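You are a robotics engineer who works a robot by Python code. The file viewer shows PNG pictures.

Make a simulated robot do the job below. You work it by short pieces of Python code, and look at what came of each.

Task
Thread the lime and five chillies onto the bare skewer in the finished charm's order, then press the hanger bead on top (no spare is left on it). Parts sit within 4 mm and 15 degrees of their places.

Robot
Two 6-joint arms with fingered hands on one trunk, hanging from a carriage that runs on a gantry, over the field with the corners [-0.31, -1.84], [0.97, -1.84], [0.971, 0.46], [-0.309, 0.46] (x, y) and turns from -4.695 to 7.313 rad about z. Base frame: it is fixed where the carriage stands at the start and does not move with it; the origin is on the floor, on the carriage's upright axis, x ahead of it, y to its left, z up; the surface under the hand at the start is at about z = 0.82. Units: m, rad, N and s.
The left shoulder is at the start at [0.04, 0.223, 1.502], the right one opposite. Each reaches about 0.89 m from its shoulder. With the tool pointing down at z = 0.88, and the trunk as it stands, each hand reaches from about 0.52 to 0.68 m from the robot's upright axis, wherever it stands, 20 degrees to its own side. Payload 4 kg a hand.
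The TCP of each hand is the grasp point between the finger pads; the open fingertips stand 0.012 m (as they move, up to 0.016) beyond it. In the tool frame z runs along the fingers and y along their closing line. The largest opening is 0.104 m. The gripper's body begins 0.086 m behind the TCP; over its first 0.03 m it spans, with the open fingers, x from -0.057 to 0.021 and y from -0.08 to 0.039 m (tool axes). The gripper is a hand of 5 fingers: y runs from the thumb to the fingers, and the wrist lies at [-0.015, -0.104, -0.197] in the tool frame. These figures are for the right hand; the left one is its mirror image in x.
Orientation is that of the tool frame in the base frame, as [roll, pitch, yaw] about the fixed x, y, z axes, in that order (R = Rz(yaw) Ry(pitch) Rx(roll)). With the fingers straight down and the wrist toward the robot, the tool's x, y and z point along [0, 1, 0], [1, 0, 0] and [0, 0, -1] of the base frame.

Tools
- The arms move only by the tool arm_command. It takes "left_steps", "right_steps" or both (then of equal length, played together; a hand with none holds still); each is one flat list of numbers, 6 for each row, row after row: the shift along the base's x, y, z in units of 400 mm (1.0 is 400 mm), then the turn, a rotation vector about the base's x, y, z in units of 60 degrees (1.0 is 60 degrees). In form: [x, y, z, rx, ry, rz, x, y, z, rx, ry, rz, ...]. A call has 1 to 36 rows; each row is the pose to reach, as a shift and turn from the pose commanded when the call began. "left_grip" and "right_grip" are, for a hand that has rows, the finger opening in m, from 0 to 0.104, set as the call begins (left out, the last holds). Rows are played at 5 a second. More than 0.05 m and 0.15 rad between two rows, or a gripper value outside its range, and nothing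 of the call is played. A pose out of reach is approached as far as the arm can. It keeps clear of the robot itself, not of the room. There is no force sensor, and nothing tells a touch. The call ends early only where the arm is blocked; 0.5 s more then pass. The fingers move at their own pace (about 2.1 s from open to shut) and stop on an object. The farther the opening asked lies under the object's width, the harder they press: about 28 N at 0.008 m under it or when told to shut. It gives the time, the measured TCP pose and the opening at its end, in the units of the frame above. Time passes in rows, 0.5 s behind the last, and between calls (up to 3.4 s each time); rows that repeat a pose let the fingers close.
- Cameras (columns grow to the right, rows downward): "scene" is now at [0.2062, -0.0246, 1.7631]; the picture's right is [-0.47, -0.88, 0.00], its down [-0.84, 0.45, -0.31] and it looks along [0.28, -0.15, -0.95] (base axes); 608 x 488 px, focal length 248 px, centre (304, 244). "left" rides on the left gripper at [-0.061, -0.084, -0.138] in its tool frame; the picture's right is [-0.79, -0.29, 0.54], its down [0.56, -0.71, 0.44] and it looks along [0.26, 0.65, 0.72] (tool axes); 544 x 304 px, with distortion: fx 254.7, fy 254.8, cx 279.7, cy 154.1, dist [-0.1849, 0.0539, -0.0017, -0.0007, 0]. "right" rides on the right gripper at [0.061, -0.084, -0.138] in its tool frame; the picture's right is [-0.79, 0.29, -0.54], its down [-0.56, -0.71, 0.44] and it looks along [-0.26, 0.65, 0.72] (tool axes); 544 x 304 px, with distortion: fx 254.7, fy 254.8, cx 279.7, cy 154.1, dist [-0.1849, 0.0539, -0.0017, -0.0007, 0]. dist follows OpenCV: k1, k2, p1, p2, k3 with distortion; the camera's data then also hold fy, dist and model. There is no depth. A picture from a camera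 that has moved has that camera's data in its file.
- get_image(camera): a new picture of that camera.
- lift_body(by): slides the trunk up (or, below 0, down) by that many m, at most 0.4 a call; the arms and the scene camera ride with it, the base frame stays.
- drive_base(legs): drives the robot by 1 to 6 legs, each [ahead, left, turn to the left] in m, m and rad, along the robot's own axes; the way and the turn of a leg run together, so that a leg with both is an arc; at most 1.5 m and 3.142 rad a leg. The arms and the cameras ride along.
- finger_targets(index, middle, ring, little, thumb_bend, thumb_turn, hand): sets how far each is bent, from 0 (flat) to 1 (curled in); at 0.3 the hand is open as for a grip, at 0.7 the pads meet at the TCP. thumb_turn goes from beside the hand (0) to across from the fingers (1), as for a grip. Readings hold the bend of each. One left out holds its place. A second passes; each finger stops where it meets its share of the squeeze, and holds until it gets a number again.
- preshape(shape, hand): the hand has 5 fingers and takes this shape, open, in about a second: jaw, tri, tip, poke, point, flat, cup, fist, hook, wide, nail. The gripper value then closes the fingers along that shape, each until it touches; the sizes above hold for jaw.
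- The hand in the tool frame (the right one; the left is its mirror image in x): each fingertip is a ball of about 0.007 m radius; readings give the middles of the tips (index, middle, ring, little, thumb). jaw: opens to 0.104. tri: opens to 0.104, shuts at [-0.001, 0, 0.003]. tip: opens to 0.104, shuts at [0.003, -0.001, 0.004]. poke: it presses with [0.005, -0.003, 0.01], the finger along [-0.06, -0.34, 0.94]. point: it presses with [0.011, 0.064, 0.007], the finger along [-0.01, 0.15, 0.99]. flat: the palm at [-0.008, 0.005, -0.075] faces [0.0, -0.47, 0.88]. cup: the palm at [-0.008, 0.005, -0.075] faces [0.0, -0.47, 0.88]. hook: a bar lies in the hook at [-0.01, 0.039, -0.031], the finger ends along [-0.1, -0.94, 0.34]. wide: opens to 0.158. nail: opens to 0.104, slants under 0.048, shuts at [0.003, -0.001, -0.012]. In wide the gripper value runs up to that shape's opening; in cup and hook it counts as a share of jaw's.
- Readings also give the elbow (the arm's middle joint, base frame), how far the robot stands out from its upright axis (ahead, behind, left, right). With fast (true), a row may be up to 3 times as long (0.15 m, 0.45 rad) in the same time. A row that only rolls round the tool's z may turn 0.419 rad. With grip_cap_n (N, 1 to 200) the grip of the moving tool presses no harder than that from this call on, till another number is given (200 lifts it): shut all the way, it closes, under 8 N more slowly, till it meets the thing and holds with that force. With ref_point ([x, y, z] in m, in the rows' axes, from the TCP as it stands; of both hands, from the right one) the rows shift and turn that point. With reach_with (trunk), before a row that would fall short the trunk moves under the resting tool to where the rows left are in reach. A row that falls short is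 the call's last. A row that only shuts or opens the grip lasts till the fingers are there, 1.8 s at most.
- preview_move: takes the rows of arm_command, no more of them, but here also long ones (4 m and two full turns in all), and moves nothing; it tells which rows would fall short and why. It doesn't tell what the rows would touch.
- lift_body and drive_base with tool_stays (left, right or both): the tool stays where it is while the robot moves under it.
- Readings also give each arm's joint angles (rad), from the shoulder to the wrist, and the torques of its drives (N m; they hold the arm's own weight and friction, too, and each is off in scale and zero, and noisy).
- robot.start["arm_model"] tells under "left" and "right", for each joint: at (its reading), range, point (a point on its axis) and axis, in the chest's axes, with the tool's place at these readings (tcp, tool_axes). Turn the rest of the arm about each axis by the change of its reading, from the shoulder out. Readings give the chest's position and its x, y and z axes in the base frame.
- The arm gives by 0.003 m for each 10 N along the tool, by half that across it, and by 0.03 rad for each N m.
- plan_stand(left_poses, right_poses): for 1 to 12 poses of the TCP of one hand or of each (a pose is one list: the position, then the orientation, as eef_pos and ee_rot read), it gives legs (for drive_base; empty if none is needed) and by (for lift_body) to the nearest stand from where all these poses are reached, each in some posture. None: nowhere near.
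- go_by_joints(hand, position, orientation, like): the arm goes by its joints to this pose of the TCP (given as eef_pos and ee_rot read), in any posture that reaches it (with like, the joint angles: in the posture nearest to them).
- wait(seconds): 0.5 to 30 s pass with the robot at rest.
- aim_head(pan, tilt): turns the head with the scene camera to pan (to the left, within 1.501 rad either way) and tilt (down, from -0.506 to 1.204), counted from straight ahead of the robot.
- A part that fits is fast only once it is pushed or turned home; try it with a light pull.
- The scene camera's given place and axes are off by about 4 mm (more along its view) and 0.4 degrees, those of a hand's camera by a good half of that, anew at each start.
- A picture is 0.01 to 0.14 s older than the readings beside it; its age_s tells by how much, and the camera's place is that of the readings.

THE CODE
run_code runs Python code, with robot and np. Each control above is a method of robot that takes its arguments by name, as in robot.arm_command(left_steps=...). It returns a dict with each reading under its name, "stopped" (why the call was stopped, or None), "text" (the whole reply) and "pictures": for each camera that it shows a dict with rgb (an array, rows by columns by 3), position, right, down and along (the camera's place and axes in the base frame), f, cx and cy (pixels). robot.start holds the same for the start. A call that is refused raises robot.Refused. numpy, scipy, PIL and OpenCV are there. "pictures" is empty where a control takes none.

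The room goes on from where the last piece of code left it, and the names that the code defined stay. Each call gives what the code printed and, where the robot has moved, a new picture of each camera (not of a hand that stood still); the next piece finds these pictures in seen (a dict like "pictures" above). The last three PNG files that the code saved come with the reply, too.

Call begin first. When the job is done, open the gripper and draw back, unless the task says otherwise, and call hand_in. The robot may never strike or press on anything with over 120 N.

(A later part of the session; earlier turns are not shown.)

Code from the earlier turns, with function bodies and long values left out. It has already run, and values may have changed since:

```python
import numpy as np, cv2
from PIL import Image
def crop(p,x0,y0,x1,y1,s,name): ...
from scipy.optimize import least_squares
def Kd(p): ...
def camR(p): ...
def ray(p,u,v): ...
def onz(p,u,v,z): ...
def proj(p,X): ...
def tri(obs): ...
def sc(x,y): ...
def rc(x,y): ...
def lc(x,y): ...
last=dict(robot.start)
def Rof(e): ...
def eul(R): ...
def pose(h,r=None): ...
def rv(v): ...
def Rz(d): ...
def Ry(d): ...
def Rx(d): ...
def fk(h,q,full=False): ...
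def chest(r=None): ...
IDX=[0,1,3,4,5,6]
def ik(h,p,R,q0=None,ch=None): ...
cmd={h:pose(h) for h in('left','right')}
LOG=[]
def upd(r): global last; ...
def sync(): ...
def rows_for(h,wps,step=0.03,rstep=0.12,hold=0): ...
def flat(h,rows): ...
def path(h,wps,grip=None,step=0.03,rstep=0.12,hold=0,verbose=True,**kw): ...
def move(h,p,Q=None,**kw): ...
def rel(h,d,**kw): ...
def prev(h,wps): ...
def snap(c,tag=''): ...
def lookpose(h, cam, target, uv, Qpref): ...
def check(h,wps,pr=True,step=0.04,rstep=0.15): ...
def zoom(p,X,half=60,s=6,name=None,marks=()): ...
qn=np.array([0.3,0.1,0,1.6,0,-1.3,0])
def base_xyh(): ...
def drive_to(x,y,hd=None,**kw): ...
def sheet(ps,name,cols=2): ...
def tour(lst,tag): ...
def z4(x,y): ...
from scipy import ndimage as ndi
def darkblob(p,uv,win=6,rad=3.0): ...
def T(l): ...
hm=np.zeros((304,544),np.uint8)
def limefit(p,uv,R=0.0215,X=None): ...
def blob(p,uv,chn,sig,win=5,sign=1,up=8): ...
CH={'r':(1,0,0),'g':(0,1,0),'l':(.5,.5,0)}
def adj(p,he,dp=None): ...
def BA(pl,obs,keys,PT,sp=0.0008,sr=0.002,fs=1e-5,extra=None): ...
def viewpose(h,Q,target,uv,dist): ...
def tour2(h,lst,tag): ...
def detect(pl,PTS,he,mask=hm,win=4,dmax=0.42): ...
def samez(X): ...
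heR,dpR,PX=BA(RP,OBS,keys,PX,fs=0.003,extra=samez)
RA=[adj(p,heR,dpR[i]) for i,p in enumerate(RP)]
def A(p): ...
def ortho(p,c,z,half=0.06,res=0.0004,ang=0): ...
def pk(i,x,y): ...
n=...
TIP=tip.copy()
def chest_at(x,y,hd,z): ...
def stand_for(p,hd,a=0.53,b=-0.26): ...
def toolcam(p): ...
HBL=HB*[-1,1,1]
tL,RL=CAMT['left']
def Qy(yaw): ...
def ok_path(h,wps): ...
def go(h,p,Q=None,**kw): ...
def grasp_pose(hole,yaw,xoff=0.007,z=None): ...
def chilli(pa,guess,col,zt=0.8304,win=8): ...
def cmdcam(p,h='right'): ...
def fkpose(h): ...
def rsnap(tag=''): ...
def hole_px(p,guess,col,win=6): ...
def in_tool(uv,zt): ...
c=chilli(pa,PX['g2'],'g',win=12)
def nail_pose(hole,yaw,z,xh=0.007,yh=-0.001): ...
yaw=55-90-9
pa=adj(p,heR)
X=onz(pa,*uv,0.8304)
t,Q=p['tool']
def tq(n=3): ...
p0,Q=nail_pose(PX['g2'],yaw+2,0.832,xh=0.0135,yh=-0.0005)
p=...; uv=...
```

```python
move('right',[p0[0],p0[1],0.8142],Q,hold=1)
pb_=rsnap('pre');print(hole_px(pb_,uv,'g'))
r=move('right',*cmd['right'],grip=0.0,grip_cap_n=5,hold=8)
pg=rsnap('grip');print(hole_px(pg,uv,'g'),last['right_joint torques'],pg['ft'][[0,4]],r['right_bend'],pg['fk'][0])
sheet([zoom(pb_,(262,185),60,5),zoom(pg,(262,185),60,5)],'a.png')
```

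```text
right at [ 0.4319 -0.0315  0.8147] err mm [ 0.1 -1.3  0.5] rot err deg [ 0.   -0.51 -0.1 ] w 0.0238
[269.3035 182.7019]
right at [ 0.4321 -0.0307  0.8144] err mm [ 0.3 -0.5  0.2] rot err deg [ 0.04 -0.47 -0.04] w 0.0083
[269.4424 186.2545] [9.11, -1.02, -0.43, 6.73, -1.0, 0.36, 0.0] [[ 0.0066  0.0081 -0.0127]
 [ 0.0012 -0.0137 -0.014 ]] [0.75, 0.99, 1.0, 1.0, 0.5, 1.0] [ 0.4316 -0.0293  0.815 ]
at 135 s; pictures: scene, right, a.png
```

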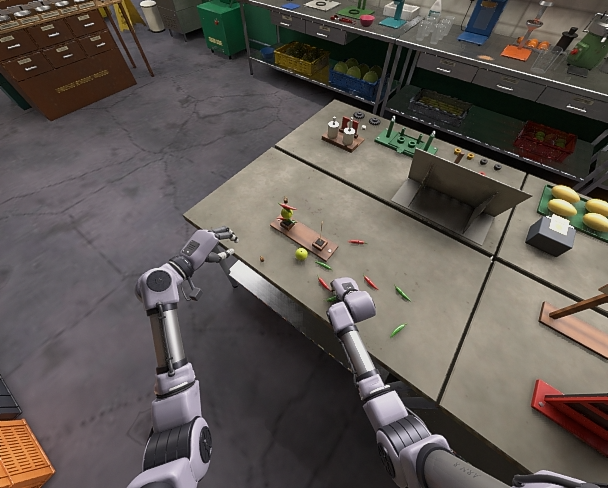

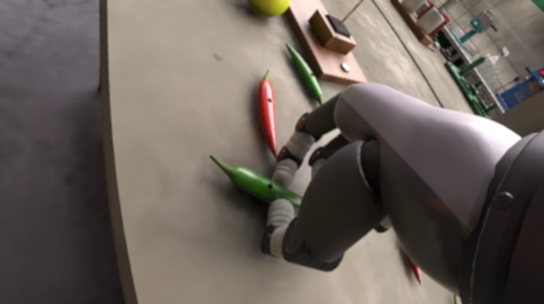

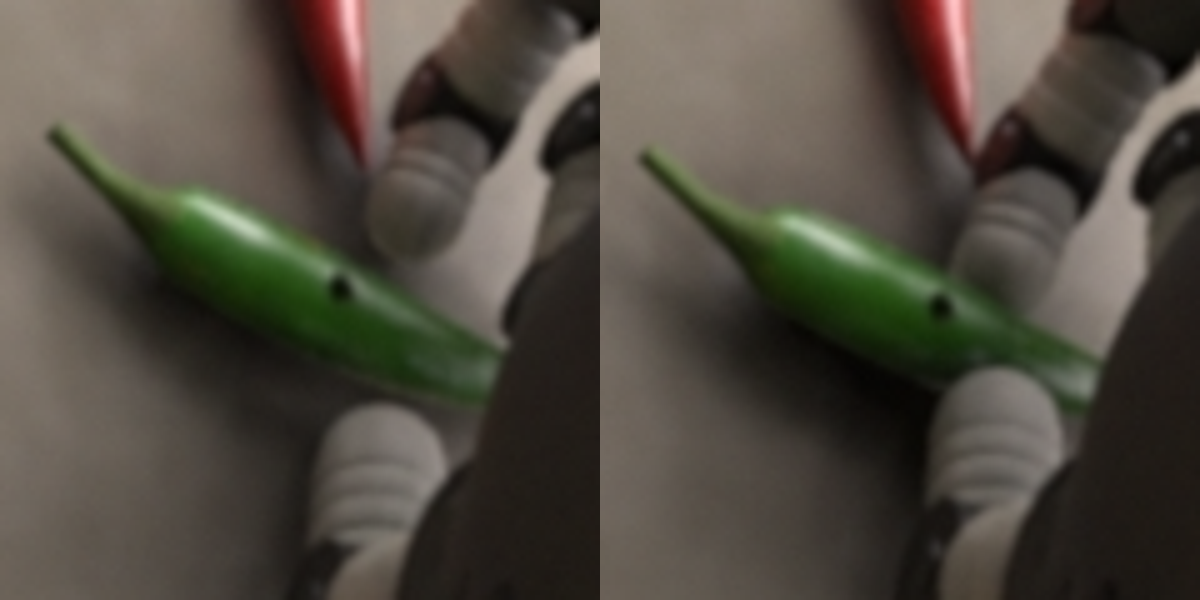

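```python
rel('right',[0,0,0.024],step=0.006,hold=2)
pg2=rsnap('lift');print(hole_px(pg2,(269,186),'g'),last['right_joint torques'],pg2['ft'][[0,4]],last['right_bend'])
upd(robot.wait(seconds=3))
pg3=rsnap('lift');print(hole_px(pg3,(269,186),'g'),last['right_joint torques'],pg3['ft'][[0,4]],last['right_bend'])
sheet([zoom(pg2,(262,185),60,5),zoom(pg3,(262,185),60,5)],'a.png')
```

```text
right at [ 0.4325 -0.0305  0.8385] err mm [ 0.7 -0.3  0.3] rot err deg [ 0.04 -0.47 -0.04] w 0.0051
[265.64  188.688] [9.41, -1.5, -0.29, 8.0, -1.14, 0.46, -0.03] [[ 0.0068  0.0076 -0.0107]
 [ 0.0004 -0.013  -0.0132]] [0.75, 1.0, 1.0, 1.0, 0.5, 1.0]
[265.7267 188.7173] [9.7, -0.9, -0.33, 7.74, -0.95, 0.55, -0.06] [[ 0.0068  0.0076 -0.0107]
 [ 0.0004 -0.013  -0.0132]] [0.75, 1.0, 1.0, 1.0, 0.5, 1.0]
at 139 s; pictures: scene, right, a.png
```

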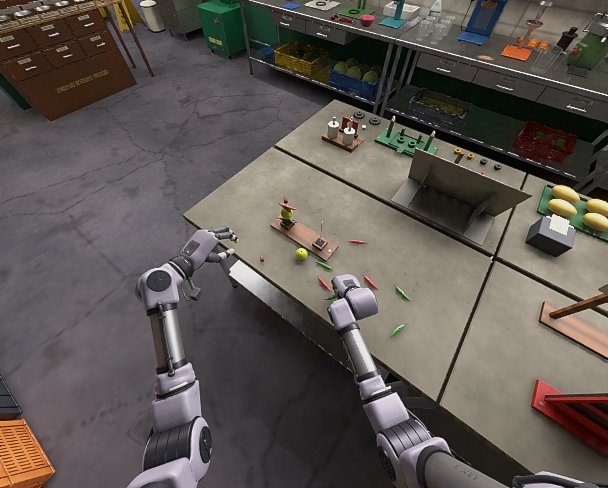

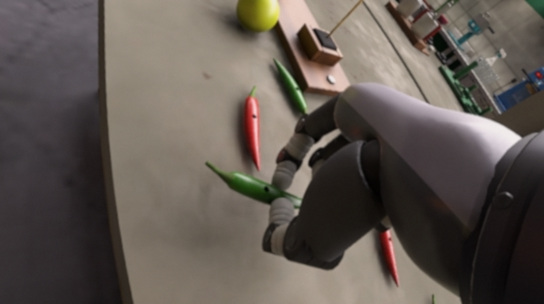

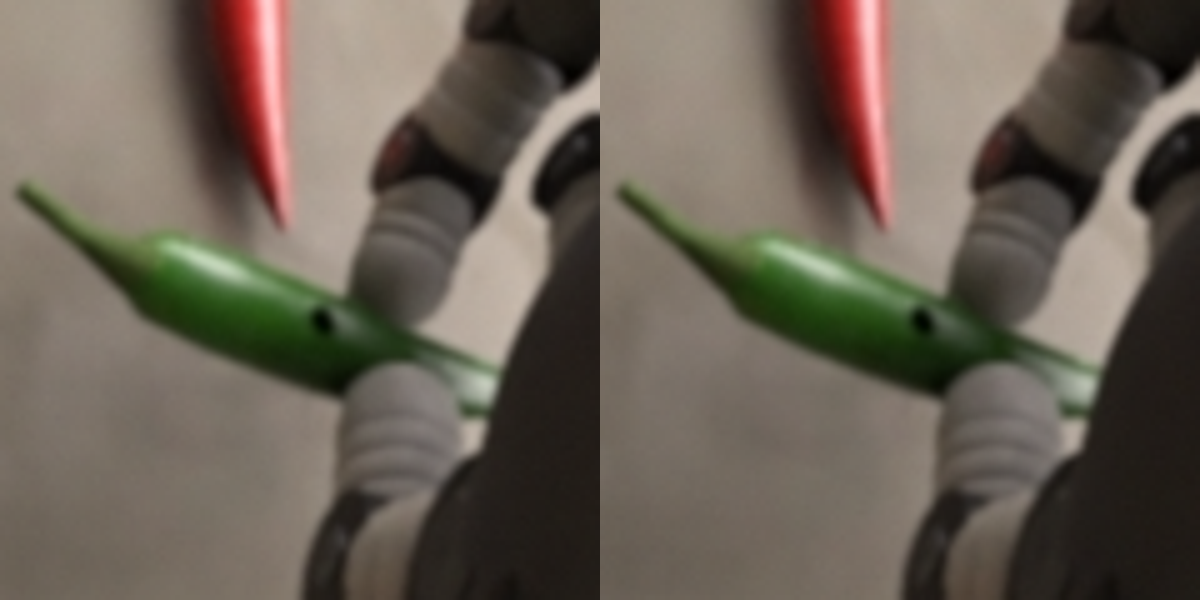

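```python
go('right',cmd['right'][0]+[0,0,0.22],None)
def left_search(chs,n=15000,zr=(0.98,1.05),seed=0,target=None):
    rng=np.random.default_rng(seed);res=[];target=TIP if target is None else target
    def ev(q):
        a,b=fk('left',q);pw=chs[1]@a+chs[0];Qw=chs[1]@b
        cam=pw+Qw@tL;Rc=Qw@RL;pen=0
        pen+=max(0,zr[0]-cam[2])*10+max(0,cam[2]-zr[1])*10
        for X in (target+[0,0,0.03],target-[0,0,0.135]):
            v=Rc.T@(X-cam);u=v[0]/max(v[2],.05);w=v[1]/max(v[2],.05)
            pen+=max(0,0.35-u)+max(0,u-0.85)+max(0,abs(w)-0.5)
        B=HBL@Qw.T+pw
        dp=np.linalg.norm(B[:,:2]-[0.7815,-0.172],axis=1).min()
        pen+=max(0,0.12-dp)*10+max(0,0.92-B[:,2].min())*10+max(0,0.4-abs(q[5]))
        d=cam-target
        return np.linalg.norm(d)+pen,np.linalg.norm(d),np.degrees(np.arctan2(d[1],d[0])),cam[2],dp,pw,Qw
    from scipy.optimize import minimize
    best=None
    for q0 in ([0.09,-0.06,1.4,1.66,-0.82,-1.11],[0.4,-0.1,1.3,1.2,-0.9,-1.0]):
        def mk(x): q=np.zeros(7);q[IDX]=x;return q
        s=minimize(lambda x:ev(mk(x))[0],q0,method='Nelder-Mead',bounds=[(-0.1,1.0),(-0.13,0.4),(0.4,2.0),(0,2.2),(-1.5,0),(-2.2,1)],options=dict(maxfev=1200))
        if best is None or s.fun<best.fun: best=s
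    return mk(best.x),ev(mk(best.x))
for HD,a,b in[(-30,0.53,-0.33),(-45,0.53,-0.28),(-60,0.53,-0.24),(-45,0.58,-0.28),(-30,0.58,-0.31)]:
    sx,sy=stand_for(TIP,HD,a,b);chs=chest_at(sx,sy,HD,1.42)
    print(HD,round(sx,3),round(sy,3),[ik('right',TIP+[0,0,dz],Qy(-76),qn,chs)[0].round(2) for dz in(0,-0.06)])
    q,e=left_search(chs);print('   ',q.round(2),np.round(e[:5],3))
```

```text
right at [ 0.4314 -0.0314  1.0579] err mm [-0.4 -1.2 -0.3] rot err deg [ 0.04 -0.47 -0.04] w 0.0048
-30 0.317 0.379 [array([ 0.24, -0.04,  0.  ,  1.63, -0.49, -1.41,  0.77]), array([ 0.2 , -0.03,  0.  ,  1.48, -0.51, -1.24,  0.86])]
    [ 0.72 -0.13  0.    0.4   1.88 -1.05 -1.67] [ 0.364  0.364 66.999  0.996  0.144]
-45 0.434 0.401 [array([ 0.2 , -0.13,  0.  ,  1.7 , -0.45, -1.34,  0.51]), array([ 0.16, -0.11,  0.  ,  1.55, -0.46, -1.16,  0.59])]
    [ 0.4  -0.11  0.    1.17  1.25 -0.97 -1.08] [ 0.374  0.374 53.243  1.021  0.12 ]
-60 0.554 0.407 [array([ 0.18, -0.19,  0.  ,  1.75, -0.35, -1.3 ,  0.24]), array([ 0.14, -0.16,  0.  ,  1.6 , -0.34, -1.12,  0.3 ])]
    [ 0.08 -0.05  0.    1.55  1.38 -0.96 -1.44] [ 0.391  0.391 51.573  0.982  0.12 ]
-45 0.399 0.436 [array([ 0.34, -0.11,  0.  ,  1.51, -0.44, -1.29,  0.55]), array([ 0.31, -0.1 ,  0.  ,  1.35, -0.46, -1.12,  0.63])]
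    [ 0.28 -0.13  0.    1.12  1.85 -0.85 -1.64] [ 0.351  0.351 69.814  0.98   0.136]
-30 0.263 0.386 [array([ 0.38, -0.08,  0.  ,  1.43, -0.54, -1.35,  0.81]), array([ 0.35, -0.07,  0.  ,  1.26, -0.56, -1.19,  0.91])]
    [ 0.59 -0.13  0.    0.86  1.71 -1.2  -1.78] [ 0.373  0.373 72.695  1.019  0.157]
at 141 s; pictures: scene, right
```

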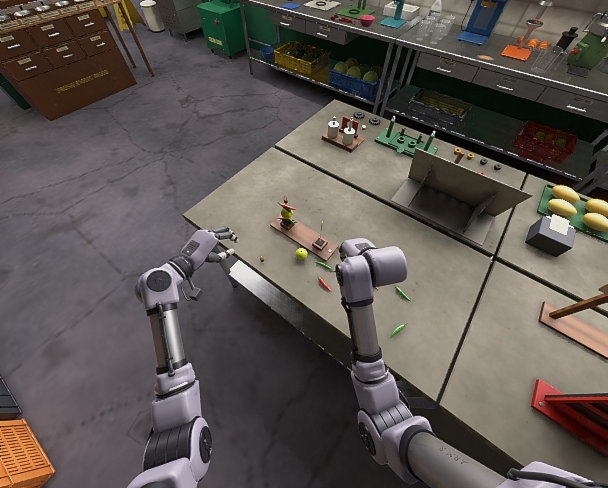

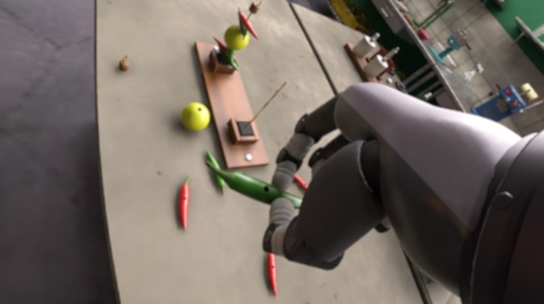

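```python
SX,SY=stand_for(TIP,-45,0.58,-0.28)
drive_to(SX,SY,-45)
qL=np.array([0.28,-0.12,0,1.12,1.85,-0.85,-1.64])
a,b=fk('left',qL);c_,C_=chest();pL,QL=C_@a+c_,C_@b;print(pL,(HBL@QL.T+pL).min(0))
wp=[(pL+C_@np.array([0,0.04,0.08]),QL),(pL,QL)]
print(ok_path('left',wp),prev('left',wp))
```

```text
base [ 0.4009  0.4308 -0.7867] L [0.9046 0.0107 1.0877] R [ 0.5834 -0.0968  1.0576]
[ 0.7814 -0.0114  0.9746] [ 0.7519 -0.0396  0.9339]
True every row is in reach
left fingertips at the last pose, as now bent (base frame): [[0.777, -0.021, 0.989], [0.793, -0.023, 0.984], [0.817, 0.038, 0.983], [0.833, 0.044, 0.979], [0.776, -0.005, 0.958]]
at 144 s; pictures: scene, right, left
```

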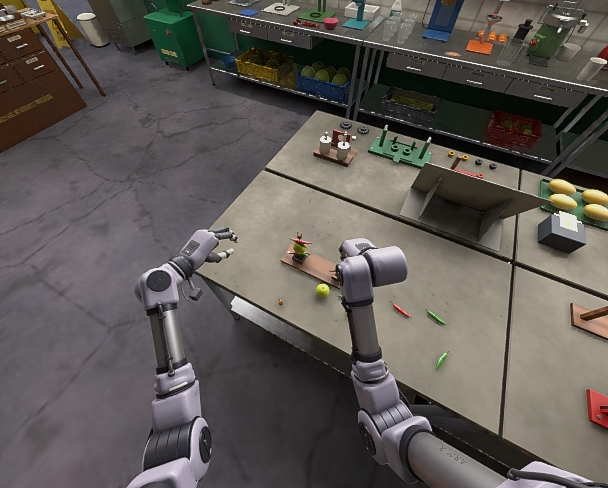

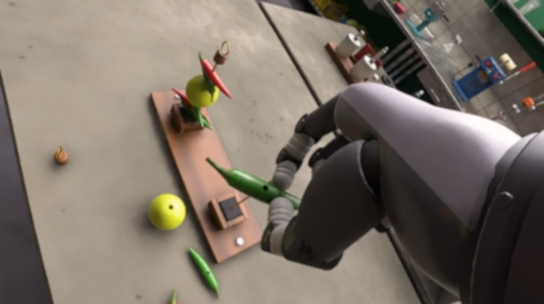

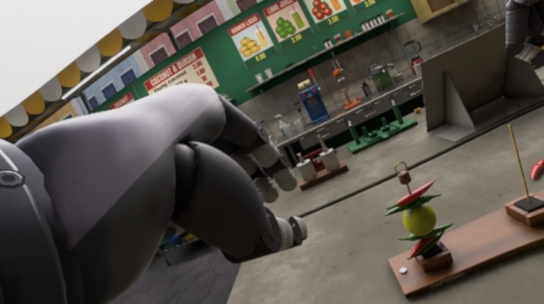

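```python
path('left',wp)
uv=hole_px(rsnap(),(266,189),'g');ht=in_tool(uv,-0.0125);print(uv,ht)
Q=Qy(-76);pt=TIP-Q@ht;pt[2]=1.04
go('right',pt,Q);pt[2]=1.003;go('right',pt,Q,step=0.012,hold=2)
pr=rsnap('hover');plf=snap('left','hover')
zoom(adj(pr,heR),(250,190),60,8,'a.png',[TIP]);zoom(plf,TIP+[0,0,0.01],60,8,'b.png',[TIP]);
```

```text
left at [ 0.7805 -0.0109  0.9752] err mm [-0.9  0.5  0.6] rot err deg [-0.24  0.08 -0.11] w 0.02
[265.2075 188.4704] [ 0.0136 -0.0056 -0.0125]
right at [ 0.5987 -0.1816  1.0393] err mm [-0.2 -0.7 -0.7] rot err deg [ 0.07  0.08 -0.25] w 0.005
right at [ 0.5991 -0.181   1.0039] err mm [ 0.2 -0.1  0.9] rot err deg [ 0.1  -0.03  0.04] w 0.005
a.png x0,y0,s 190 130 8
b.png x0,y0,s 380 85 8
at 148 s; pictures: scene, right, left, a.png, b.png
```

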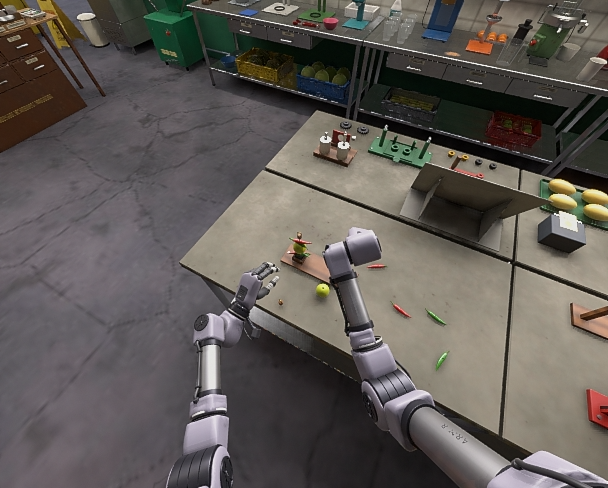

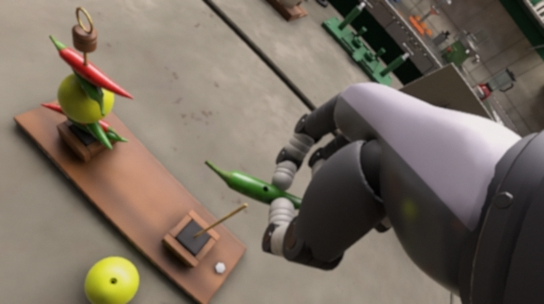

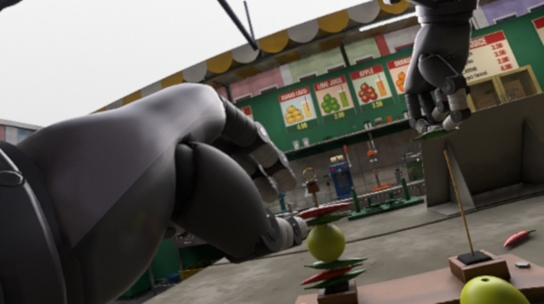

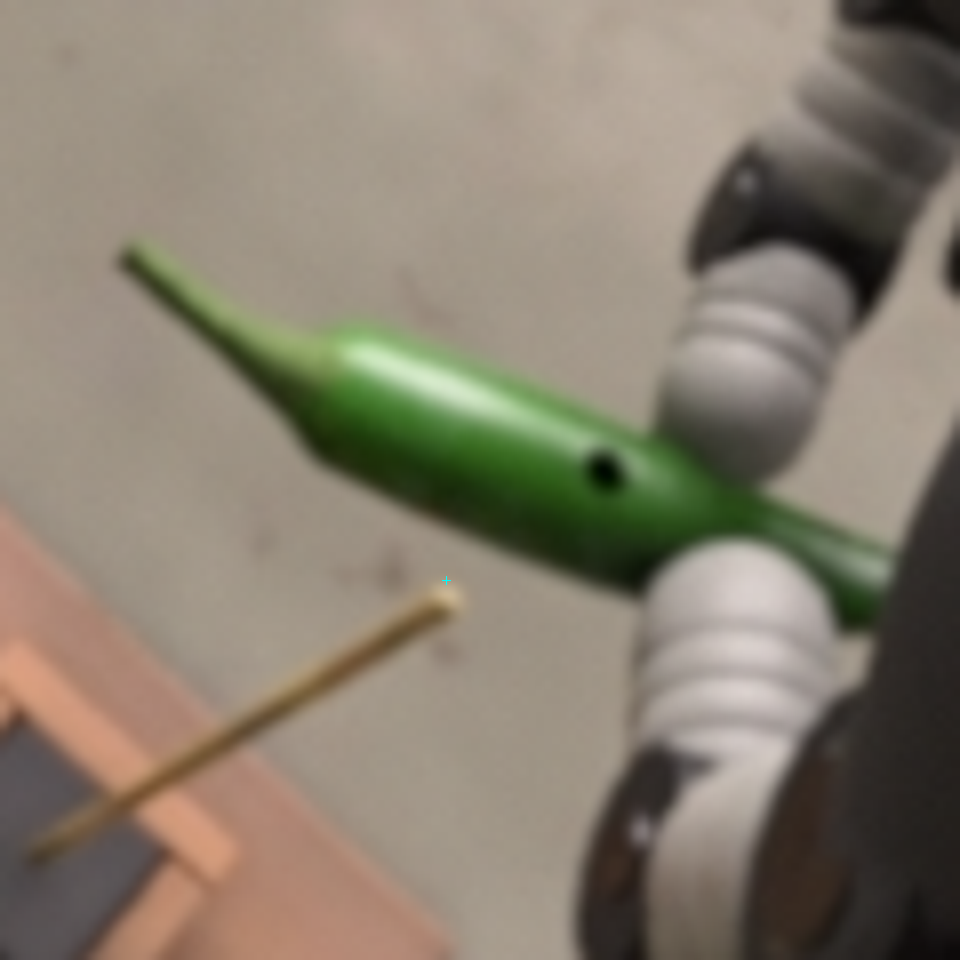

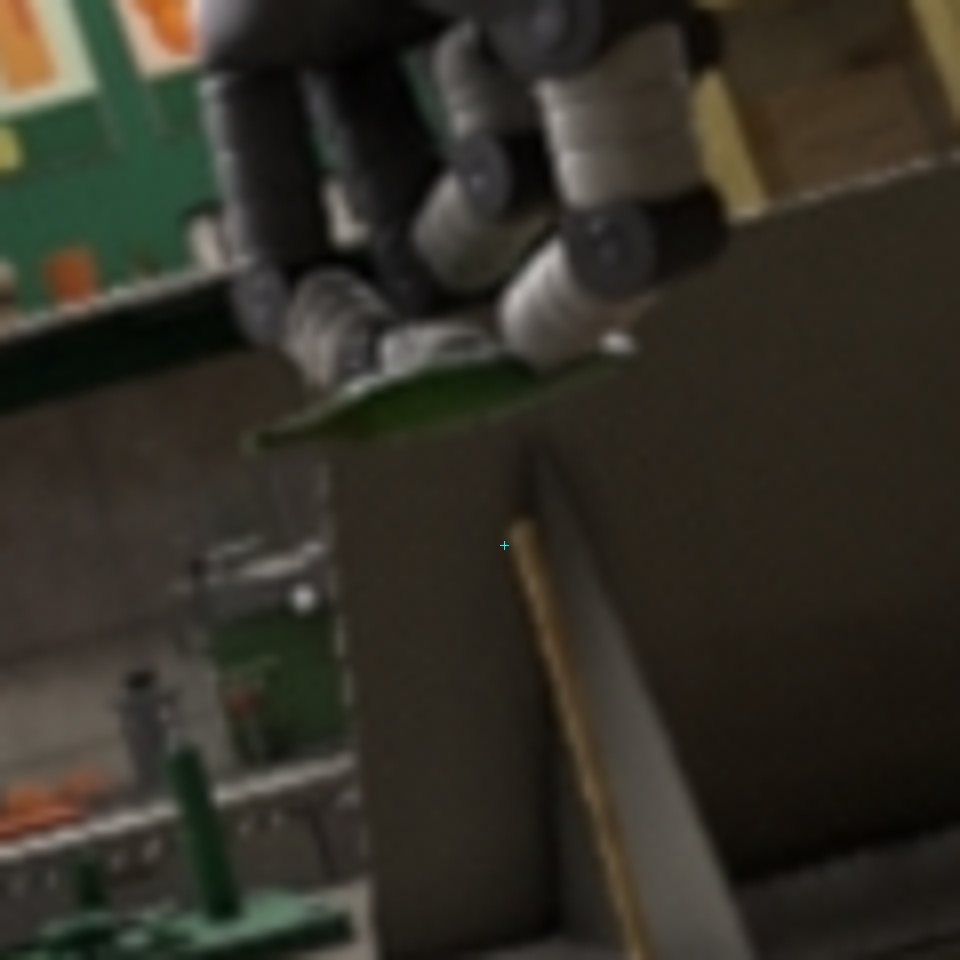

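```python
def samp(img,uv):
    uv=np.asarray(uv,np.float32);sh=uv.shape[:-1];u=uv.reshape(1,-1,2)
    if u.shape[1]>30000:
        return np.concatenate([samp(img,c) for c in np.array_split(uv.reshape(-1,2),u.shape[1]//20000+1)]).reshape(sh+img.shape[2:])
    if img.ndim==2: return ndi.map_coordinates(img,[u[0,:,1],u[0,:,0]],order=3 if u.shape[1]<0 else 1,mode='nearest').reshape(sh)
    return np.stack([samp(img[...,k],uv) for k in range(img.shape[2])],-1)
def fproj(p,X):
    Xc=(np.asarray(X)-p['position'])@camR(p);x=Xc[...,0]/Xc[...,2];y=Xc[...,1]/Xc[...,2]
    k1,k2,p1,p2,_=p['dist'];r2=x*x+y*y;g=1+k1*r2+k2*r2*r2
    return np.stack([p['f']*(x*g+2*p1*x*y+p2*(r2+2*x*x))+p['cx'],p['fy']*(y*g+p1*(r2+2*y*y)+2*p2*x*y)+p['cy']],-1)
ST=np.array([-19,-16,-12,-8,-4,0,4,8,12,16,20,24,28,32,36,40.])*1e-3
PH=np.linspace(0,2*np.pi,72,endpoint=False)
def rings(sh):
    s=ST*1e3/40
    y=np.polyval([sh[0],sh[1],0,sh[2]],s)*1e-3;a=np.polyval(sh[3:8],s)*1e-3;b=a*sh[8]
    return np.stack([ST[:,None]+0*PH,y[:,None]+a[:,None]*np.cos(PH),b[:,None]*np.sin(PH)+sh[9]*1e-3],-1)
def silh(cam,sh,t,R):
    uv=fproj(cam,rings(sh)@R.T+t);c=uv.mean(1);tg=np.gradient(c,axis=0);tg/=np.linalg.norm(tg,axis=1)[:,None]
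    n=np.c_[-tg[:,1],tg[:,0]];d=(uv*n[:,None]).sum(2)
    i0,i1=d.argmax(1),d.argmin(1);k=np.arange(len(ST))
    return np.r_[uv[k,i0],uv[k,i1]],np.r_[n,-n]
def edges(cam,pts,nr,col,rng_=2.5):
    im=cv2.GaussianBlur(cam['rgb'].astype(np.float32),(0,0),0.5)
    ts=np.arange(-rng_-1.5,rng_+1.51,0.25);pr_=samp(im,pts[:,None]+nr[:,None]*ts[:,None])
    # chroma of the chilli against its surround
    c=(pr_[...,1]-0.55*pr_[...,0]-0.5*pr_[...,2]) if col=='g' else (pr_[...,0]-0.6*pr_[...,1]-0.55*pr_[...,2])
    g=-ndi.gaussian_filter1d(c,2,axis=1,order=1);out=[];ok=[]
    for gi,pt,n in zip(g,pts,nr):
        j=6+gi[6:-6].argmax();w=np.clip(gi-0.5*gi[j],0,None)*(abs(ts-ts[j])<2)
        ok.append(gi[j]>0.6 and 6<j<len(ts)-7);out.append(pt+n*((w*ts).sum()/(w.sum()+1e-9)))
    return np.array(out),np.array(ok)
G2=np.array([0.4002,0.0103,0.8305])
views=[]
for i,q in enumerate(RA):
    uv=fproj(q,G2);d=np.linalg.norm(G2-q['position'])
    if (G2-q['position'])@q['along']>0.6*d and 25<uv[0]<240 and 40<uv[1]<270 and d<0.33: views.append(q);print(i,uv,d)
sh=np.array([0,2.5,0, 0,0,-3.5,-1,6.5, 0.8,0]);t0=G2-[0,0,0.0052];R_=Rz(223.7)
tl=[]
for it in range(3):
    E=[]
    for q in views:
        pts,nr=silh(q,sh,t0,R_);e,ok=edges(q,pts,nr,'g');E.append((e,nr,ok))
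    def f(x):
        r=[]
        for q,(e,nr,ok) in zip(views,E):
            pts,_=silh(q,x[:10],t0,Rz(x[10]));r.append(((pts-e)*nr).sum(1)[ok])
        return np.concatenate(r)
    s=least_squares(f,np.r_[sh,223.7],loss='soft_l1',f_scale=0.2,diff_step=None);sh=s.x[:10];R_=Rz(s.x[10])
    print(s.x,np.sqrt((s.fun**2).mean()))
for q,(e,nr,ok) in zip(views,E): tl.append(zoom(q,G2,50,4,None,list(e[ok])))
sheet(tl,'a.png',3);print(np.polyval(sh[3:8],ST*25))
```

```text
12 [197.6576 154.1168] 0.2466810799989712
13 [95.5648 46.9658] 0.2996147651673398
[  1.4891   1.8103   0.4717  -0.0048   1.4696  -5.0793  -0.3215   6.2588   0.9399   1.7963 222.8166] 0.1734286852524775
[  1.7106   1.6811   0.5203   0.0298   1.5011  -5.5537   0.3325   6.2074   0.6577   2.4106 222.3785] 0.35237457819078344
[  2.4821   0.9699   0.5909   0.0974   0.8621  -5.0796   0.5912   6.1253   0.4572   2.748  222.0746] 0.34576535218288196
[4.611  5.0234 5.4683 5.7972 6.0146 6.1253 6.1345 6.0475 5.8696 5.6068 5.2649 4.8502 4.3693 3.8286 3.2353 2.5964]
at 148 s; pictures: a.png
```

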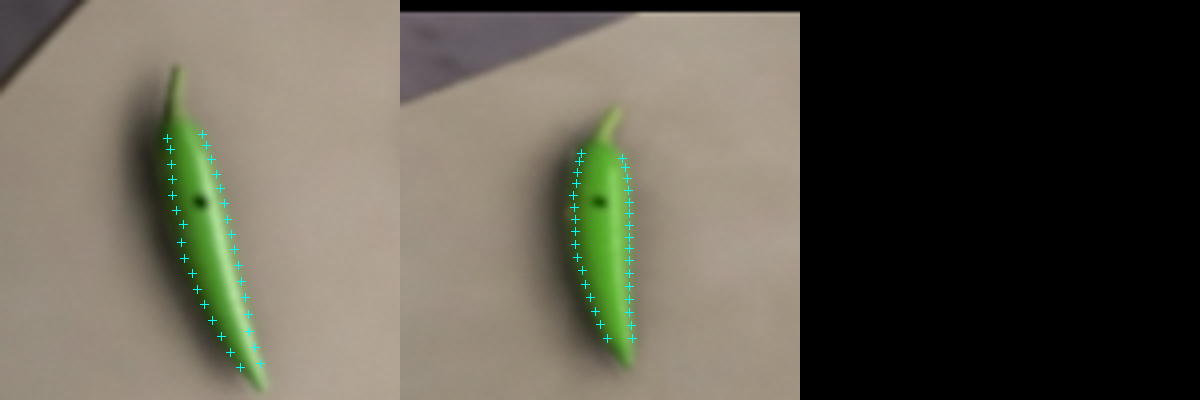

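```python
def edges(cam,pts,nr,col,rng_=2.5,thr=0.5):
    im=cv2.GaussianBlur(cam['rgb'].astype(np.float32),(0,0),0.5)
    ts=np.arange(-rng_-1.5,rng_+1.51,0.25);pr_=samp(im,pts[:,None]+nr[:,None]*ts[:,None])
    c=(pr_[...,2]+0.6*pr_[...,0]-0.5*pr_[...,1]) if col=='g' else (pr_[...,2]+0.6*pr_[...,1]-0.5*pr_[...,0])
    g=ndi.gaussian_filter1d(c,2,axis=1,order=1);out=[];ok=[]
    for gi,pt,n in zip(g,pts,nr):
        j=6+gi[6:-6].argmax();w=np.clip(gi-0.6*gi[j],0,None)*(abs(ts-ts[j])<1.6)
        ok.append(gi[j]>thr and 6<j<len(ts)-7);out.append(pt+n*((w*ts).sum()/(w.sum()+1e-9)))
    return np.array(out),np.array(ok)
PX0=dict(PX);PX0['g2']=G2
AZT=dict(g1=6.4,g2=223.7,g3=163.2,g4=71.1,r1=29.5,r2=163,r3=162.6)
views=[]
for k in AZT:
  for i,q in enumerate(RA):
    X=PX0[k];uv=fproj(q,X);d=np.linalg.norm(X-q['position'])
    ends=fproj(q,np.array([X+Rz(AZT[k])@[s_,0,-0.005] for s_ in(-0.04,0,0.046)]))
    if (X-q['position'])@q['along']>0.65*d and d<0.31 and all(5<u<540 and 5<v<299 and not hm[int(v),int(u)] for u,v in ends):
        c,st=blob(q,uv,CH[k[0]],max(1.1,0.0013*255/d),3);views.append((k,q,c))
print([v[0] for v in views])
ks=list(AZT)
x=np.r_[0.5,2.5,0, 0,1,-4.5,-0.5,6.4, 0.82,0,[AZT[k] for k in ks]]
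def vpose(v,x): return onz(v[1],*v[2],0.8304)-[0,0,0.0052],Rz(x[10+ks.index(v[0])])
for it in range(3):
    E=[]
    for v in views:
        pts,nr=silh(v[1],x[:10],*vpose(v,x));e,ok=edges(v[1],pts,nr,v[0][0]);E.append((e,nr,ok))
    def f(x):
        r=[]
        for v,(e,nr,ok) in zip(views,E):
            pts,_=silh(v[1],x[:10],*vpose(v,x));r.append(((pts-e)*nr).sum(1)[ok])
        return np.concatenate(r)
    s=least_squares(f,x,loss='soft_l1',f_scale=0.2,max_nfev=15);x=s.x
    print(s.x,np.sqrt((s.fun**2).mean()))
SH=x[:10]
tl=[zoom(v[1],PX0[v[0]],45,3,None,list(e[ok])) for v,(e,nr,ok) in zip(views,E)]
sheet(tl[:20],'a.png',5);print(np.polyval(SH[3:8],ST*25))
```

```text
['g1', 'g1', 'g1', 'g1', 'g1', 'g2', 'g2', 'g3', 'g3', 'g4', 'g4', 'r1', 'r2', 'r2', 'r2', 'r2', 'r2', 'r3', 'r3']
[  0.2272   2.2585   0.2165  -0.4298  -0.0492  -4.032   -0.5219   7.0031   0.9297  -0.2637   7.5994 223.1988 162.1102  72.358   31.0357 163.2447
 162.7913] 0.6684177026792323
[  0.1261   2.1698   0.2303  -0.3726  -0.1563  -4.0519  -0.5651   7.0141   0.9966  -0.2003   8.1508 223.3427 161.9997  72.5549  32.0249 163.3722
 162.9218] 0.7385870723907489
[  0.1861   2.039    0.2481   0.3614  -0.87    -4.2538  -0.4508   7.0265   1.0033  -0.1482   8.4865 223.3655 161.9293  72.5794  32.3997 163.2761
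 162.9051] 0.7667963031248531
[6.3925 6.5911 6.8053 6.954  7.0299 7.0265 6.938  6.7598 6.4878 6.1191 5.6514 5.0835 4.4149 3.6459 2.778  1.8132]
at 148 s; pictures: a.png
```

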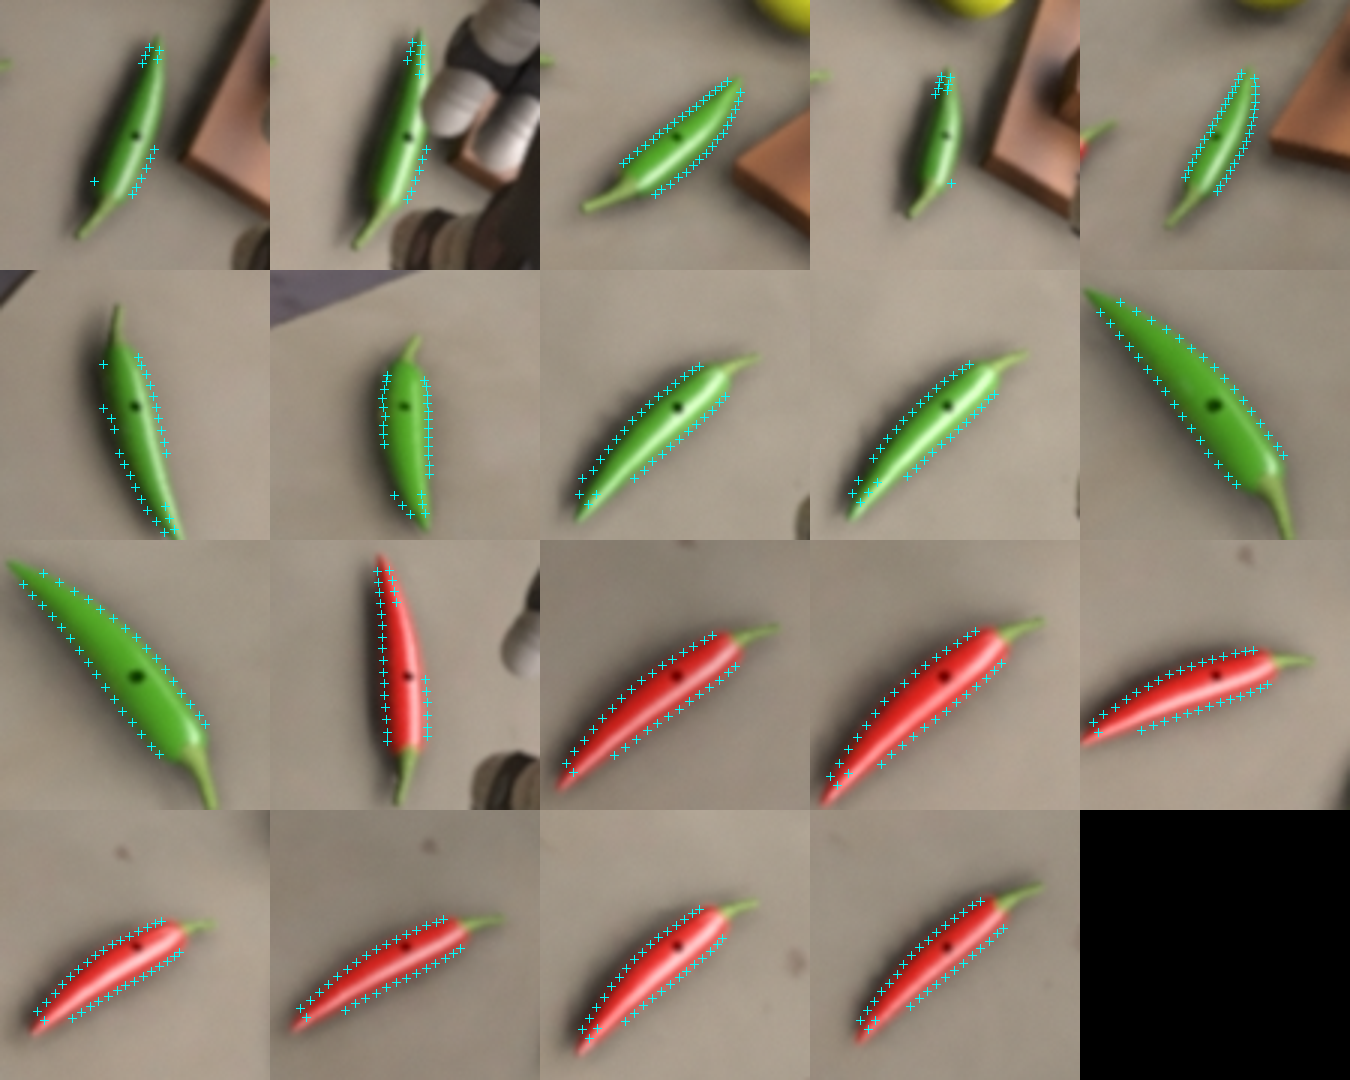

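```python
SH=np.array([0.4,3.2,0, 0.33,-0.78,-3.83,-0.41,6.35, 0.86,0])
KS=np.array([-0.0392,0.0052,0]);KT=np.array([0.0452,0.0049,0]);KH=np.array([0,0,0.0052]);KB=np.array([0,0,-0.0055])
def skewer_meas(cam,z0=0.94,z1=0.982,want_tip=True,rng_=6):
    im=cv2.GaussianBlur(cam['rgb'].astype(np.float32),(0,0),0.4);m=im[...,1]-im[...,2]-0.23*(im[...,0]-im[...,2])
    zs=np.linspace(z0,z1,30);L_=fproj(cam,np.c_[np.full(30,TIP[0]),np.full(30,TIP[1]),zs])
    d=L_[-1]-L_[0];d/=np.linalg.norm(d);n=np.array([-d[1],d[0]])
    ts=np.arange(-rng_-4,rng_+4.01,0.2);pr_=samp(m,L_[:,None]+n*ts[:,None]);pm=pr_.mean(0)
    hw=0.0015*255/np.linalg.norm(TIP-cam['position'])
    j=20+ndi.gaussian_filter1d(pm,4)[20:-20].argmax();o=ts[j]
    for it in range(3):
        side=(abs(ts-o)>hw+2.2)&(abs(ts-o)<hw+4);bg=np.polyval(np.polyfit(ts[side],pm[side],1),ts)
        w=(pm-bg)*(abs(ts-o)<hw+2.2);w=np.clip(w-0.2*w.max(),0,None);o=(w*ts).sum()/w.sum()
    t0=fproj(cam,TIP)
    if not want_tip: return o,n,L_.mean(0),(pm-bg).max()
    ss=np.arange(-16,12,0.2);cen=t0+n*o+d*ss[:,None]
    al=samp(m,cen[:,None]+n*np.linspace(-hw*.6,hw*.6,5)[:,None]).mean(1)
    sd_=(samp(m,cen+n*(hw+3))+samp(m,cen-n*(hw+3)))/2;al=al-ndi.gaussian_filter1d(sd_,8)
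    from scipy.special import erf
    s=least_squares(lambda x:x[0]*0.5*(1-erf((ss-x[1])/1.5))+x[2]-al,[al[:20].mean(),ss[np.argmax(np.cumsum(al-al[:20].mean()/2))],0])
    return t0+n*o+d*(s.x[1]-0.85*hw)
def anchor(cam,uv,X=None):
    X=TIP if X is None else X
    q=dict(cam);o,r=ray(q,*uv);v=X-o;q['position']=o+(v-(v@r)*r);return q
def unz(x0,y0,s,x,y): return np.array([x0+(x+.5)/s-.5,y0+(y+.5)/s-.5])
def fit_chilli(cr,cl,col,Hr,Sr,Sl,Tl,t0,Rc0,smax=1,Tr=None,show='a.png'):
    x=np.zeros(7);sel=np.r_[ST,ST]*1e3;sel=(sel<=smax) if Sr is not None else (sel>=-smax)
    def ps(x): return t0+x[:3]*1e-3,Rc0@rv(x[3:6]*1e-2)
    E=None
    for it in range(4):
        def f(x):
            t,R=ps(x);r=[(fproj(cr,t+R@KH)-Hr)/0.12]
            for cam,K_,uv,sg in((cr,KS,Sr,.4),(cr,KT,Tr,.5),(cl,KS,Sl,.4),(cl,KT,Tl,.5)):
                if uv is not None: r.append((fproj(cam,t+R@K_)-uv)/sg)
            r.append([x[3]*1e-2/0.3,x[6]/0.7])
            if E is not None:
                pts,_=silh(cr,SH,t,R);r.append((((pts-E[0])*E[1]).sum(1)+x[6])[E[2]]/0.5)
            return np.concatenate(r)
        s=least_squares(f,x,loss='soft_l1',f_scale=1.5);x=s.x
        if it<3:
            pts,nr=silh(cr,SH,*ps(x));e,ok=edges(cr,pts,nr,col);E=(e,nr,ok&sel)
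    t,R=ps(x);sd=np.sqrt(np.diag(np.linalg.inv(s.jac.T@s.jac)))
    print('res',s.fun.round(1));print('sd mm/centirad',sd.round(2),'bias',x[6].round(2))
    print('centre-TIP mm',((t-TIP)*1e3).round(2),'bottom-TIP',((t+R@KB-TIP)*1e3).round(2),'roll,pitch,yaw',np.degrees(eul(R)).round(1))
    if show:
        a=zoom(cr,Hr+[-15,0],50,6,None,list(silh(cr,SH,t,R)[0])+[t+R@KS,t+R@KT,TIP])
        b=zoom(cl,t,30,10,None,list(silh(cl,SH,t,R)[0][::2])+[t+R@KS,t+R@KT,TIP]);sheet([a,b],show)
    return t,R
cr=adj(pr,heR);ur=skewer_meas(cr);ul=skewer_meas(plf);print(ur,unz(190,130,8,446,600),ul,unz(380,85,8,522,526))
cr=anchor(cr,ur);cl=anchor(plf,ul)
Hr=hole_px(pr,(265,188),'g');print(Hr)
t,R=fit_chilli(cr,cl,'g',Hr,unz(190,130,8,131,254),unz(380,85,8,252,442),unz(380,85,8,626,346),TIP+[0,0,0.024],Rz(205))
```

```text
[245.7436 203.7096] [245.3125 204.5625] [444.5276 150.9294] [444.8125 150.3125]
[265.007  188.5383]
res [ 0.3  0.1 -0.5 -2.2  0.7  0.3 -0.2  0.2  0.4  0.7  0.3  0.4  0.   0.2 -0.3 -0.4 -0.2 -0.1 -1.  -0.3  0.2  0.5]
sd mm/centirad [0.1  0.31 0.37 2.89 0.95 0.95 0.15] bias 0.47
centre-TIP mm [ 1.52 -1.16 23.39] bottom-TIP [ 1.66 -1.76 17.92] roll,pitch,yaw [   6.2   -1.5 -153.7]
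at 148 s; pictures: a.png
```

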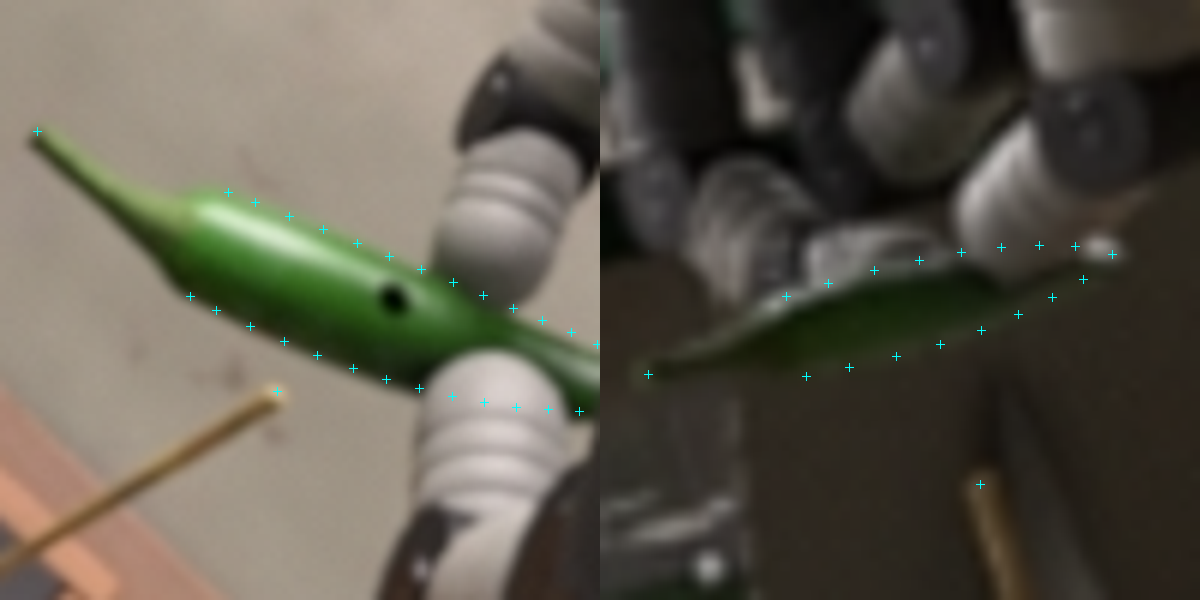

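```python
import matplotlib;matplotlib.use('Agg');import matplotlib.pyplot as plt
fig,ax=plt.subplots(1,3,figsize=(15,5))
for cam,a_ in((cr,ax[0]),(cl,ax[2])):
    L_=fproj(cam,np.c_[np.full(20,TIP[0]),np.full(20,TIP[1]),np.linspace(0.96,0.982,20)]);d=L_[-1]-L_[0];d/=np.linalg.norm(d);n=np.array([-d[1],d[0]])
    ts=np.arange(-7,7,0.2);v=samp(cam['rgb'].astype(np.float32),L_[:,None]+n*ts[:,None]).mean(0)
    for k,c_ in enumerate('rgb'): a_.plot(ts,v[:,k],c_)
    a_.plot(ts,3*(v[:,1]-v[:,2]-0.23*(v[:,0]-v[:,2])),'k');a_.grid();a_.set_title(str(n))
cc=fproj(cr,np.array([t+R@[s_,0,0] for s_ in np.linspace(-0.010,-0.004,8)]));d=cc[-1]-cc[0];d/=np.linalg.norm(d);n=np.array([-d[1],d[0]])
ts=np.arange(-16,16,0.2);v=samp(cr['rgb'].astype(np.float32),cc[:,None]+n*ts[:,None]).mean(0)
for k,c_ in enumerate('rgb'): ax[1].plot(ts,v[:,k],c_)
ax[1].grid();ax[1].set_title(str(n));ax[1].set_xticks(range(-16,17,2));plt.tight_layout();plt.savefig('a.png',dpi=80)
```

```text
Traceback (most recent call last):
  File "code46", line 2, in <module>
    import matplotlib;matplotlib.use('Agg');import matplotlib.pyplot as plt
    ^^^^^^^^^^^^^^^^^
ModuleNotFoundError: No module named 'matplotlib'
at 148 s; pictures: none, as the robot has not moved
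```

```python
for cam in(cr,cl):
    L_=fproj(cam,np.c_[np.full(20,TIP[0]),np.full(20,TIP[1]),np.linspace(0.96,0.982,20)]);d=L_[-1]-L_[0];d/=np.linalg.norm(d);n=np.array([-d[1],d[0]])
    ts=np.arange(-5,5.1,0.5);v=samp(cam['rgb'].astype(np.float32),L_[:,None]+n*ts[:,None]).mean(0)
    print(n);print(np.c_[ts*2,v,v[:,1]-v[:,2]-0.23*(v[:,0]-v[:,2])].T.round().astype(int))
cc=fproj(cr,np.array([t+R@[s_,0,0] for s_ in np.linspace(-0.010,-0.004,8)]));d=cc[-1]-cc[0];d/=np.linalg.norm(d);n=np.array([-d[1],d[0]])
ts=np.arange(-14,14.1,1);v=samp(cr['rgb'].astype(np.float32),cc[:,None]+n*ts[:,None]).mean(0)
print(n);print(np.c_[ts,v].T.round().astype(int))
```

```text
[0.5342 0.8454]
[[-10  -9  -8  -7  -6  -5  -4  -3  -2  -1   0   1   2   3   4   5   6   7   8   9  10]
 [154 155 156 158 161 163 163 160 153 142 129 116 109 110 119 131 144 153 158 160 160]
 [142 143 144 145 147 147 146 141 132 119 104  92  86  88  99 113 127 138 144 147 147]
 [127 128 129 129 129 127 123 116 104  89  73  60  56  60  73  91 107 120 128 131 132]
 [  8   8   9   9  10  12  13  15  17  18  19  19  18  16  15  13  12  11  10   9   9]]
[ 0.9587 -0.2844]
[[-10  -9  -8  -7  -6  -5  -4  -3  -2  -1   0   1   2   3   4   5   6   7   8   9  10]
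 [ 36  36  35  34  33  36  46  61  76  85  82  74  66  59  54  51  50  50  50  51  52]
 [ 32  32  31  29  27  29  36  49  62  69  65  58  51  46  44  43  43  45  46  47  48]
 [ 25  25  24  21  18  18  23  33  43  49  44  37  32  30  31  32  34  37  39  40  42]
 [  4   4   4   5   6   7   8  10  11  12  13  12  11   9   8   6   5   5   4   4   4]]
[-0.3543  0.9351]
[[-14 -13 -12 -11 -10  -9  -8  -7  -6  -5  -4  -3  -2  -1   0   1   2   3   4   5   6   7   8   9  10  11  12  13  14]
 [162 161 159 151 135 124 136 162 171 156 125  94  73  60  51  45  39  34  31  29  29  32  37  52  87 127 150 156 157]
 [152 152 154 157 158 159 176 197 204 189 163 139 122 110  99  88  77  66  57  51  47  46  46  55  85 121 141 146 146]
 [137 136 134 125 110 100 116 145 157 141 109  75  51  37  28  23  19  17  16  15  14  16  20  33  66 104 126 131 131]]
at 148 s; pictures: none, as the robot has not moved
```

```python
def skewer_meas(cam,z0=0.945,z1=0.982,want_tip=True,rng_=5,useB=True):
    im=cv2.GaussianBlur(cam['rgb'].astype(np.float32),(0,0),0.4);m=im[...,1]-im[...,2]-0.23*(im[...,0]-im[...,2])
    zs=np.linspace(z0,z1,30);L_=fproj(cam,np.c_[np.full(30,TIP[0]),np.full(30,TIP[1]),zs])
    d=L_[-1]-L_[0];d/=np.linalg.norm(d);n=np.array([-d[1],d[0]])
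    ts=np.arange(-rng_-6,rng_+6.01,0.2);hw=0.0015*255/np.linalg.norm(TIP-cam['position']);os=[]
    for mm in ([m,-im[...,2]] if useB else [m]):
        pm=samp(mm,L_[:,None]+n*ts[:,None]).mean(0)
        o=os[0] if os else ts[30+ndi.gaussian_filter1d(pm,4)[30:-30].argmax()]
        for it in range(3):
            side=(abs(ts-o)>hw+2.2)&(abs(ts-o)<hw+4);bg=np.polyval(np.polyfit(ts[side],pm[side],1),ts)
            w=(pm-bg)*(abs(ts-o)<hw+2.2);w=np.clip(w-0.2*w.max(),0,None);o=(w*ts).sum()/w.sum()
        os.append(o)
    o=np.mean(os);t0=fproj(cam,TIP)
    if not want_tip: return o,n,os
    ss=np.arange(-16,10,0.2);cen=t0+n*o+d*ss[:,None]
    al=samp(m,cen[:,None]+n*np.linspace(-hw*.6,hw*.6,5)[:,None]).mean(1)
    sd_=(samp(m,cen+n*(hw+3))+samp(m,cen-n*(hw+3)))/2;al=al-ndi.gaussian_filter1d(sd_,8)
    from scipy.special import erf
    s=least_squares(lambda x:x[0]*0.5*(1-erf((ss-x[1])/1.5))+x[2]-al,[al[:20].mean(),ss[np.argmax(np.cumsum(al-al[:20].mean()/2))],0])
    return t0+n*o+d*(s.x[1]-0.85*hw)
def table_roll(p,col,guess,az):
    cam=adj(p,heR);H=hole_px(p,proj(cam,guess),col);t0=onz(cam,*H,0.8304)-KH
    out=[]
    for it in range(2):
        pts,nr=silh(cam,SH,t0,Rz(az));e,ok=edges(cam,pts,nr,col)
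    d=((e-pts)*nr).sum(1);d[~ok]=np.nan
    print('edge minus model, side A',d[:7].round(2),'side B',d[16:23].round(2), 'A normal',nr[3].round(2))
table_roll(pb_,'g',PX['g2'],235.5)
pts,nr=silh(cr,SH,t,R);e,ok=edges(cr,pts,nr,'g');d=((e-pts)*nr).sum(1);print(d[:7].round(2),d[16:23].round(2),nr[3])
```

```text
edge minus model, side A [-0.68   nan   nan -1.05 -0.84 -0.53 -0.26] side B [nan nan nan nan nan nan nan] A normal [-0.47  0.88]
[0.3  0.25 0.45 0.36 0.59 0.68 1.09] [ 0.58  0.53  0.94  0.6   0.37  0.19 -0.04] [-0.3828  0.9238]
at 148 s; pictures: none, as the robot has not moved
```

```python
cands=[p for p in LOG if p['tag'] in('g2 again','g2 low')][1:]+[pb_]
tl=[]
for p in cands:
    cam=adj(p,heR);H=hole_px(p,proj(cam,PX['g2']),'g');t0=onz(cam,*H,0.8304)-KH;R_=Rz(236)
    pts,nr=silh(cam,SH,t0,R_)
    im=cam['rgb'].astype(np.float32);ts=np.arange(-4,4.1,1)
    for side in(slice(2,6),slice(18,22)):
        print(p['tag'],nr[side][0].round(2));print(samp(im,pts[side][:,None]+nr[side][:,None]*ts[:,None]).mean(0).T.round().astype(int))
    tl.append(zoom(cam,H+[-15,0],45,6,None,list(pts)+[t0+R_@KS,t0+R_@KT]))
pts,nr=silh(cr,SH,t,R)
for side in(slice(2,6),slice(18,22)):
    print('held',nr[side][0].round(2));print(samp(cr['rgb'].astype(np.float32),pts[side][:,None]+nr[side][:,None]*ts[:,None]).mean(0).T.round().astype(int))
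sheet(tl,'a.png',2)
```

```text
g2 again [-0.38  0.93]
[[ 54  47  43  43  47  52  59  66  75]
 [103  88  73  63  56  53  55  60  68]
 [ 27  24  23  26  33  39  46  53  60]]
g2 again [ 0.38 -0.93]
[[140 177 191 174 150 145 152 159 165]
 [193 224 239 225 198 177 163 155 154]
 [117 155 168 147 119 111 120 130 137]]
g2 low [-0.43  0.9 ]
[[28 25 23 24 27 30 32 35 39]
 [50 43 37 34 32 30 30 31 34]
 [14 12 12 14 19 22 24 27 30]]
g2 low [ 0.43 -0.9 ]
[[ 89 104 103  91  87  97 109 114 117]
 [118 132 131 119 110 109 109 107 107]
 [ 77  92  89  74  68  76  88  93  96]]
pre [-0.47  0.88]
[[24 22 20 20 21 20 21 23 25]
 [44 38 33 29 26 21 19 20 22]
 [11 10 10 12 14 14 15 17 19]]
pre [ 0.47 -0.88]
[[ 95 118 125 111  91  79  73  69  70]
 [123 141 147 134 112  92  77  66  63]
 [ 85 107 112  96  73  60  56  54  55]]
held [-0.4   0.92]
[[ 28  30  34  44  73 116 146 156 157]
 [ 47  45  46  50  73 111 137 146 145]
 [ 15  16  19  27  54  93 122 131 131]]
held [ 0.4  -0.92]
[[171 162 136 124 136 151 158 161 162]
 [199 194 173 157 156 156 153 151 151]
 [157 146 116 101 111 125 133 135 136]]
at 148 s; pictures: a.png
```

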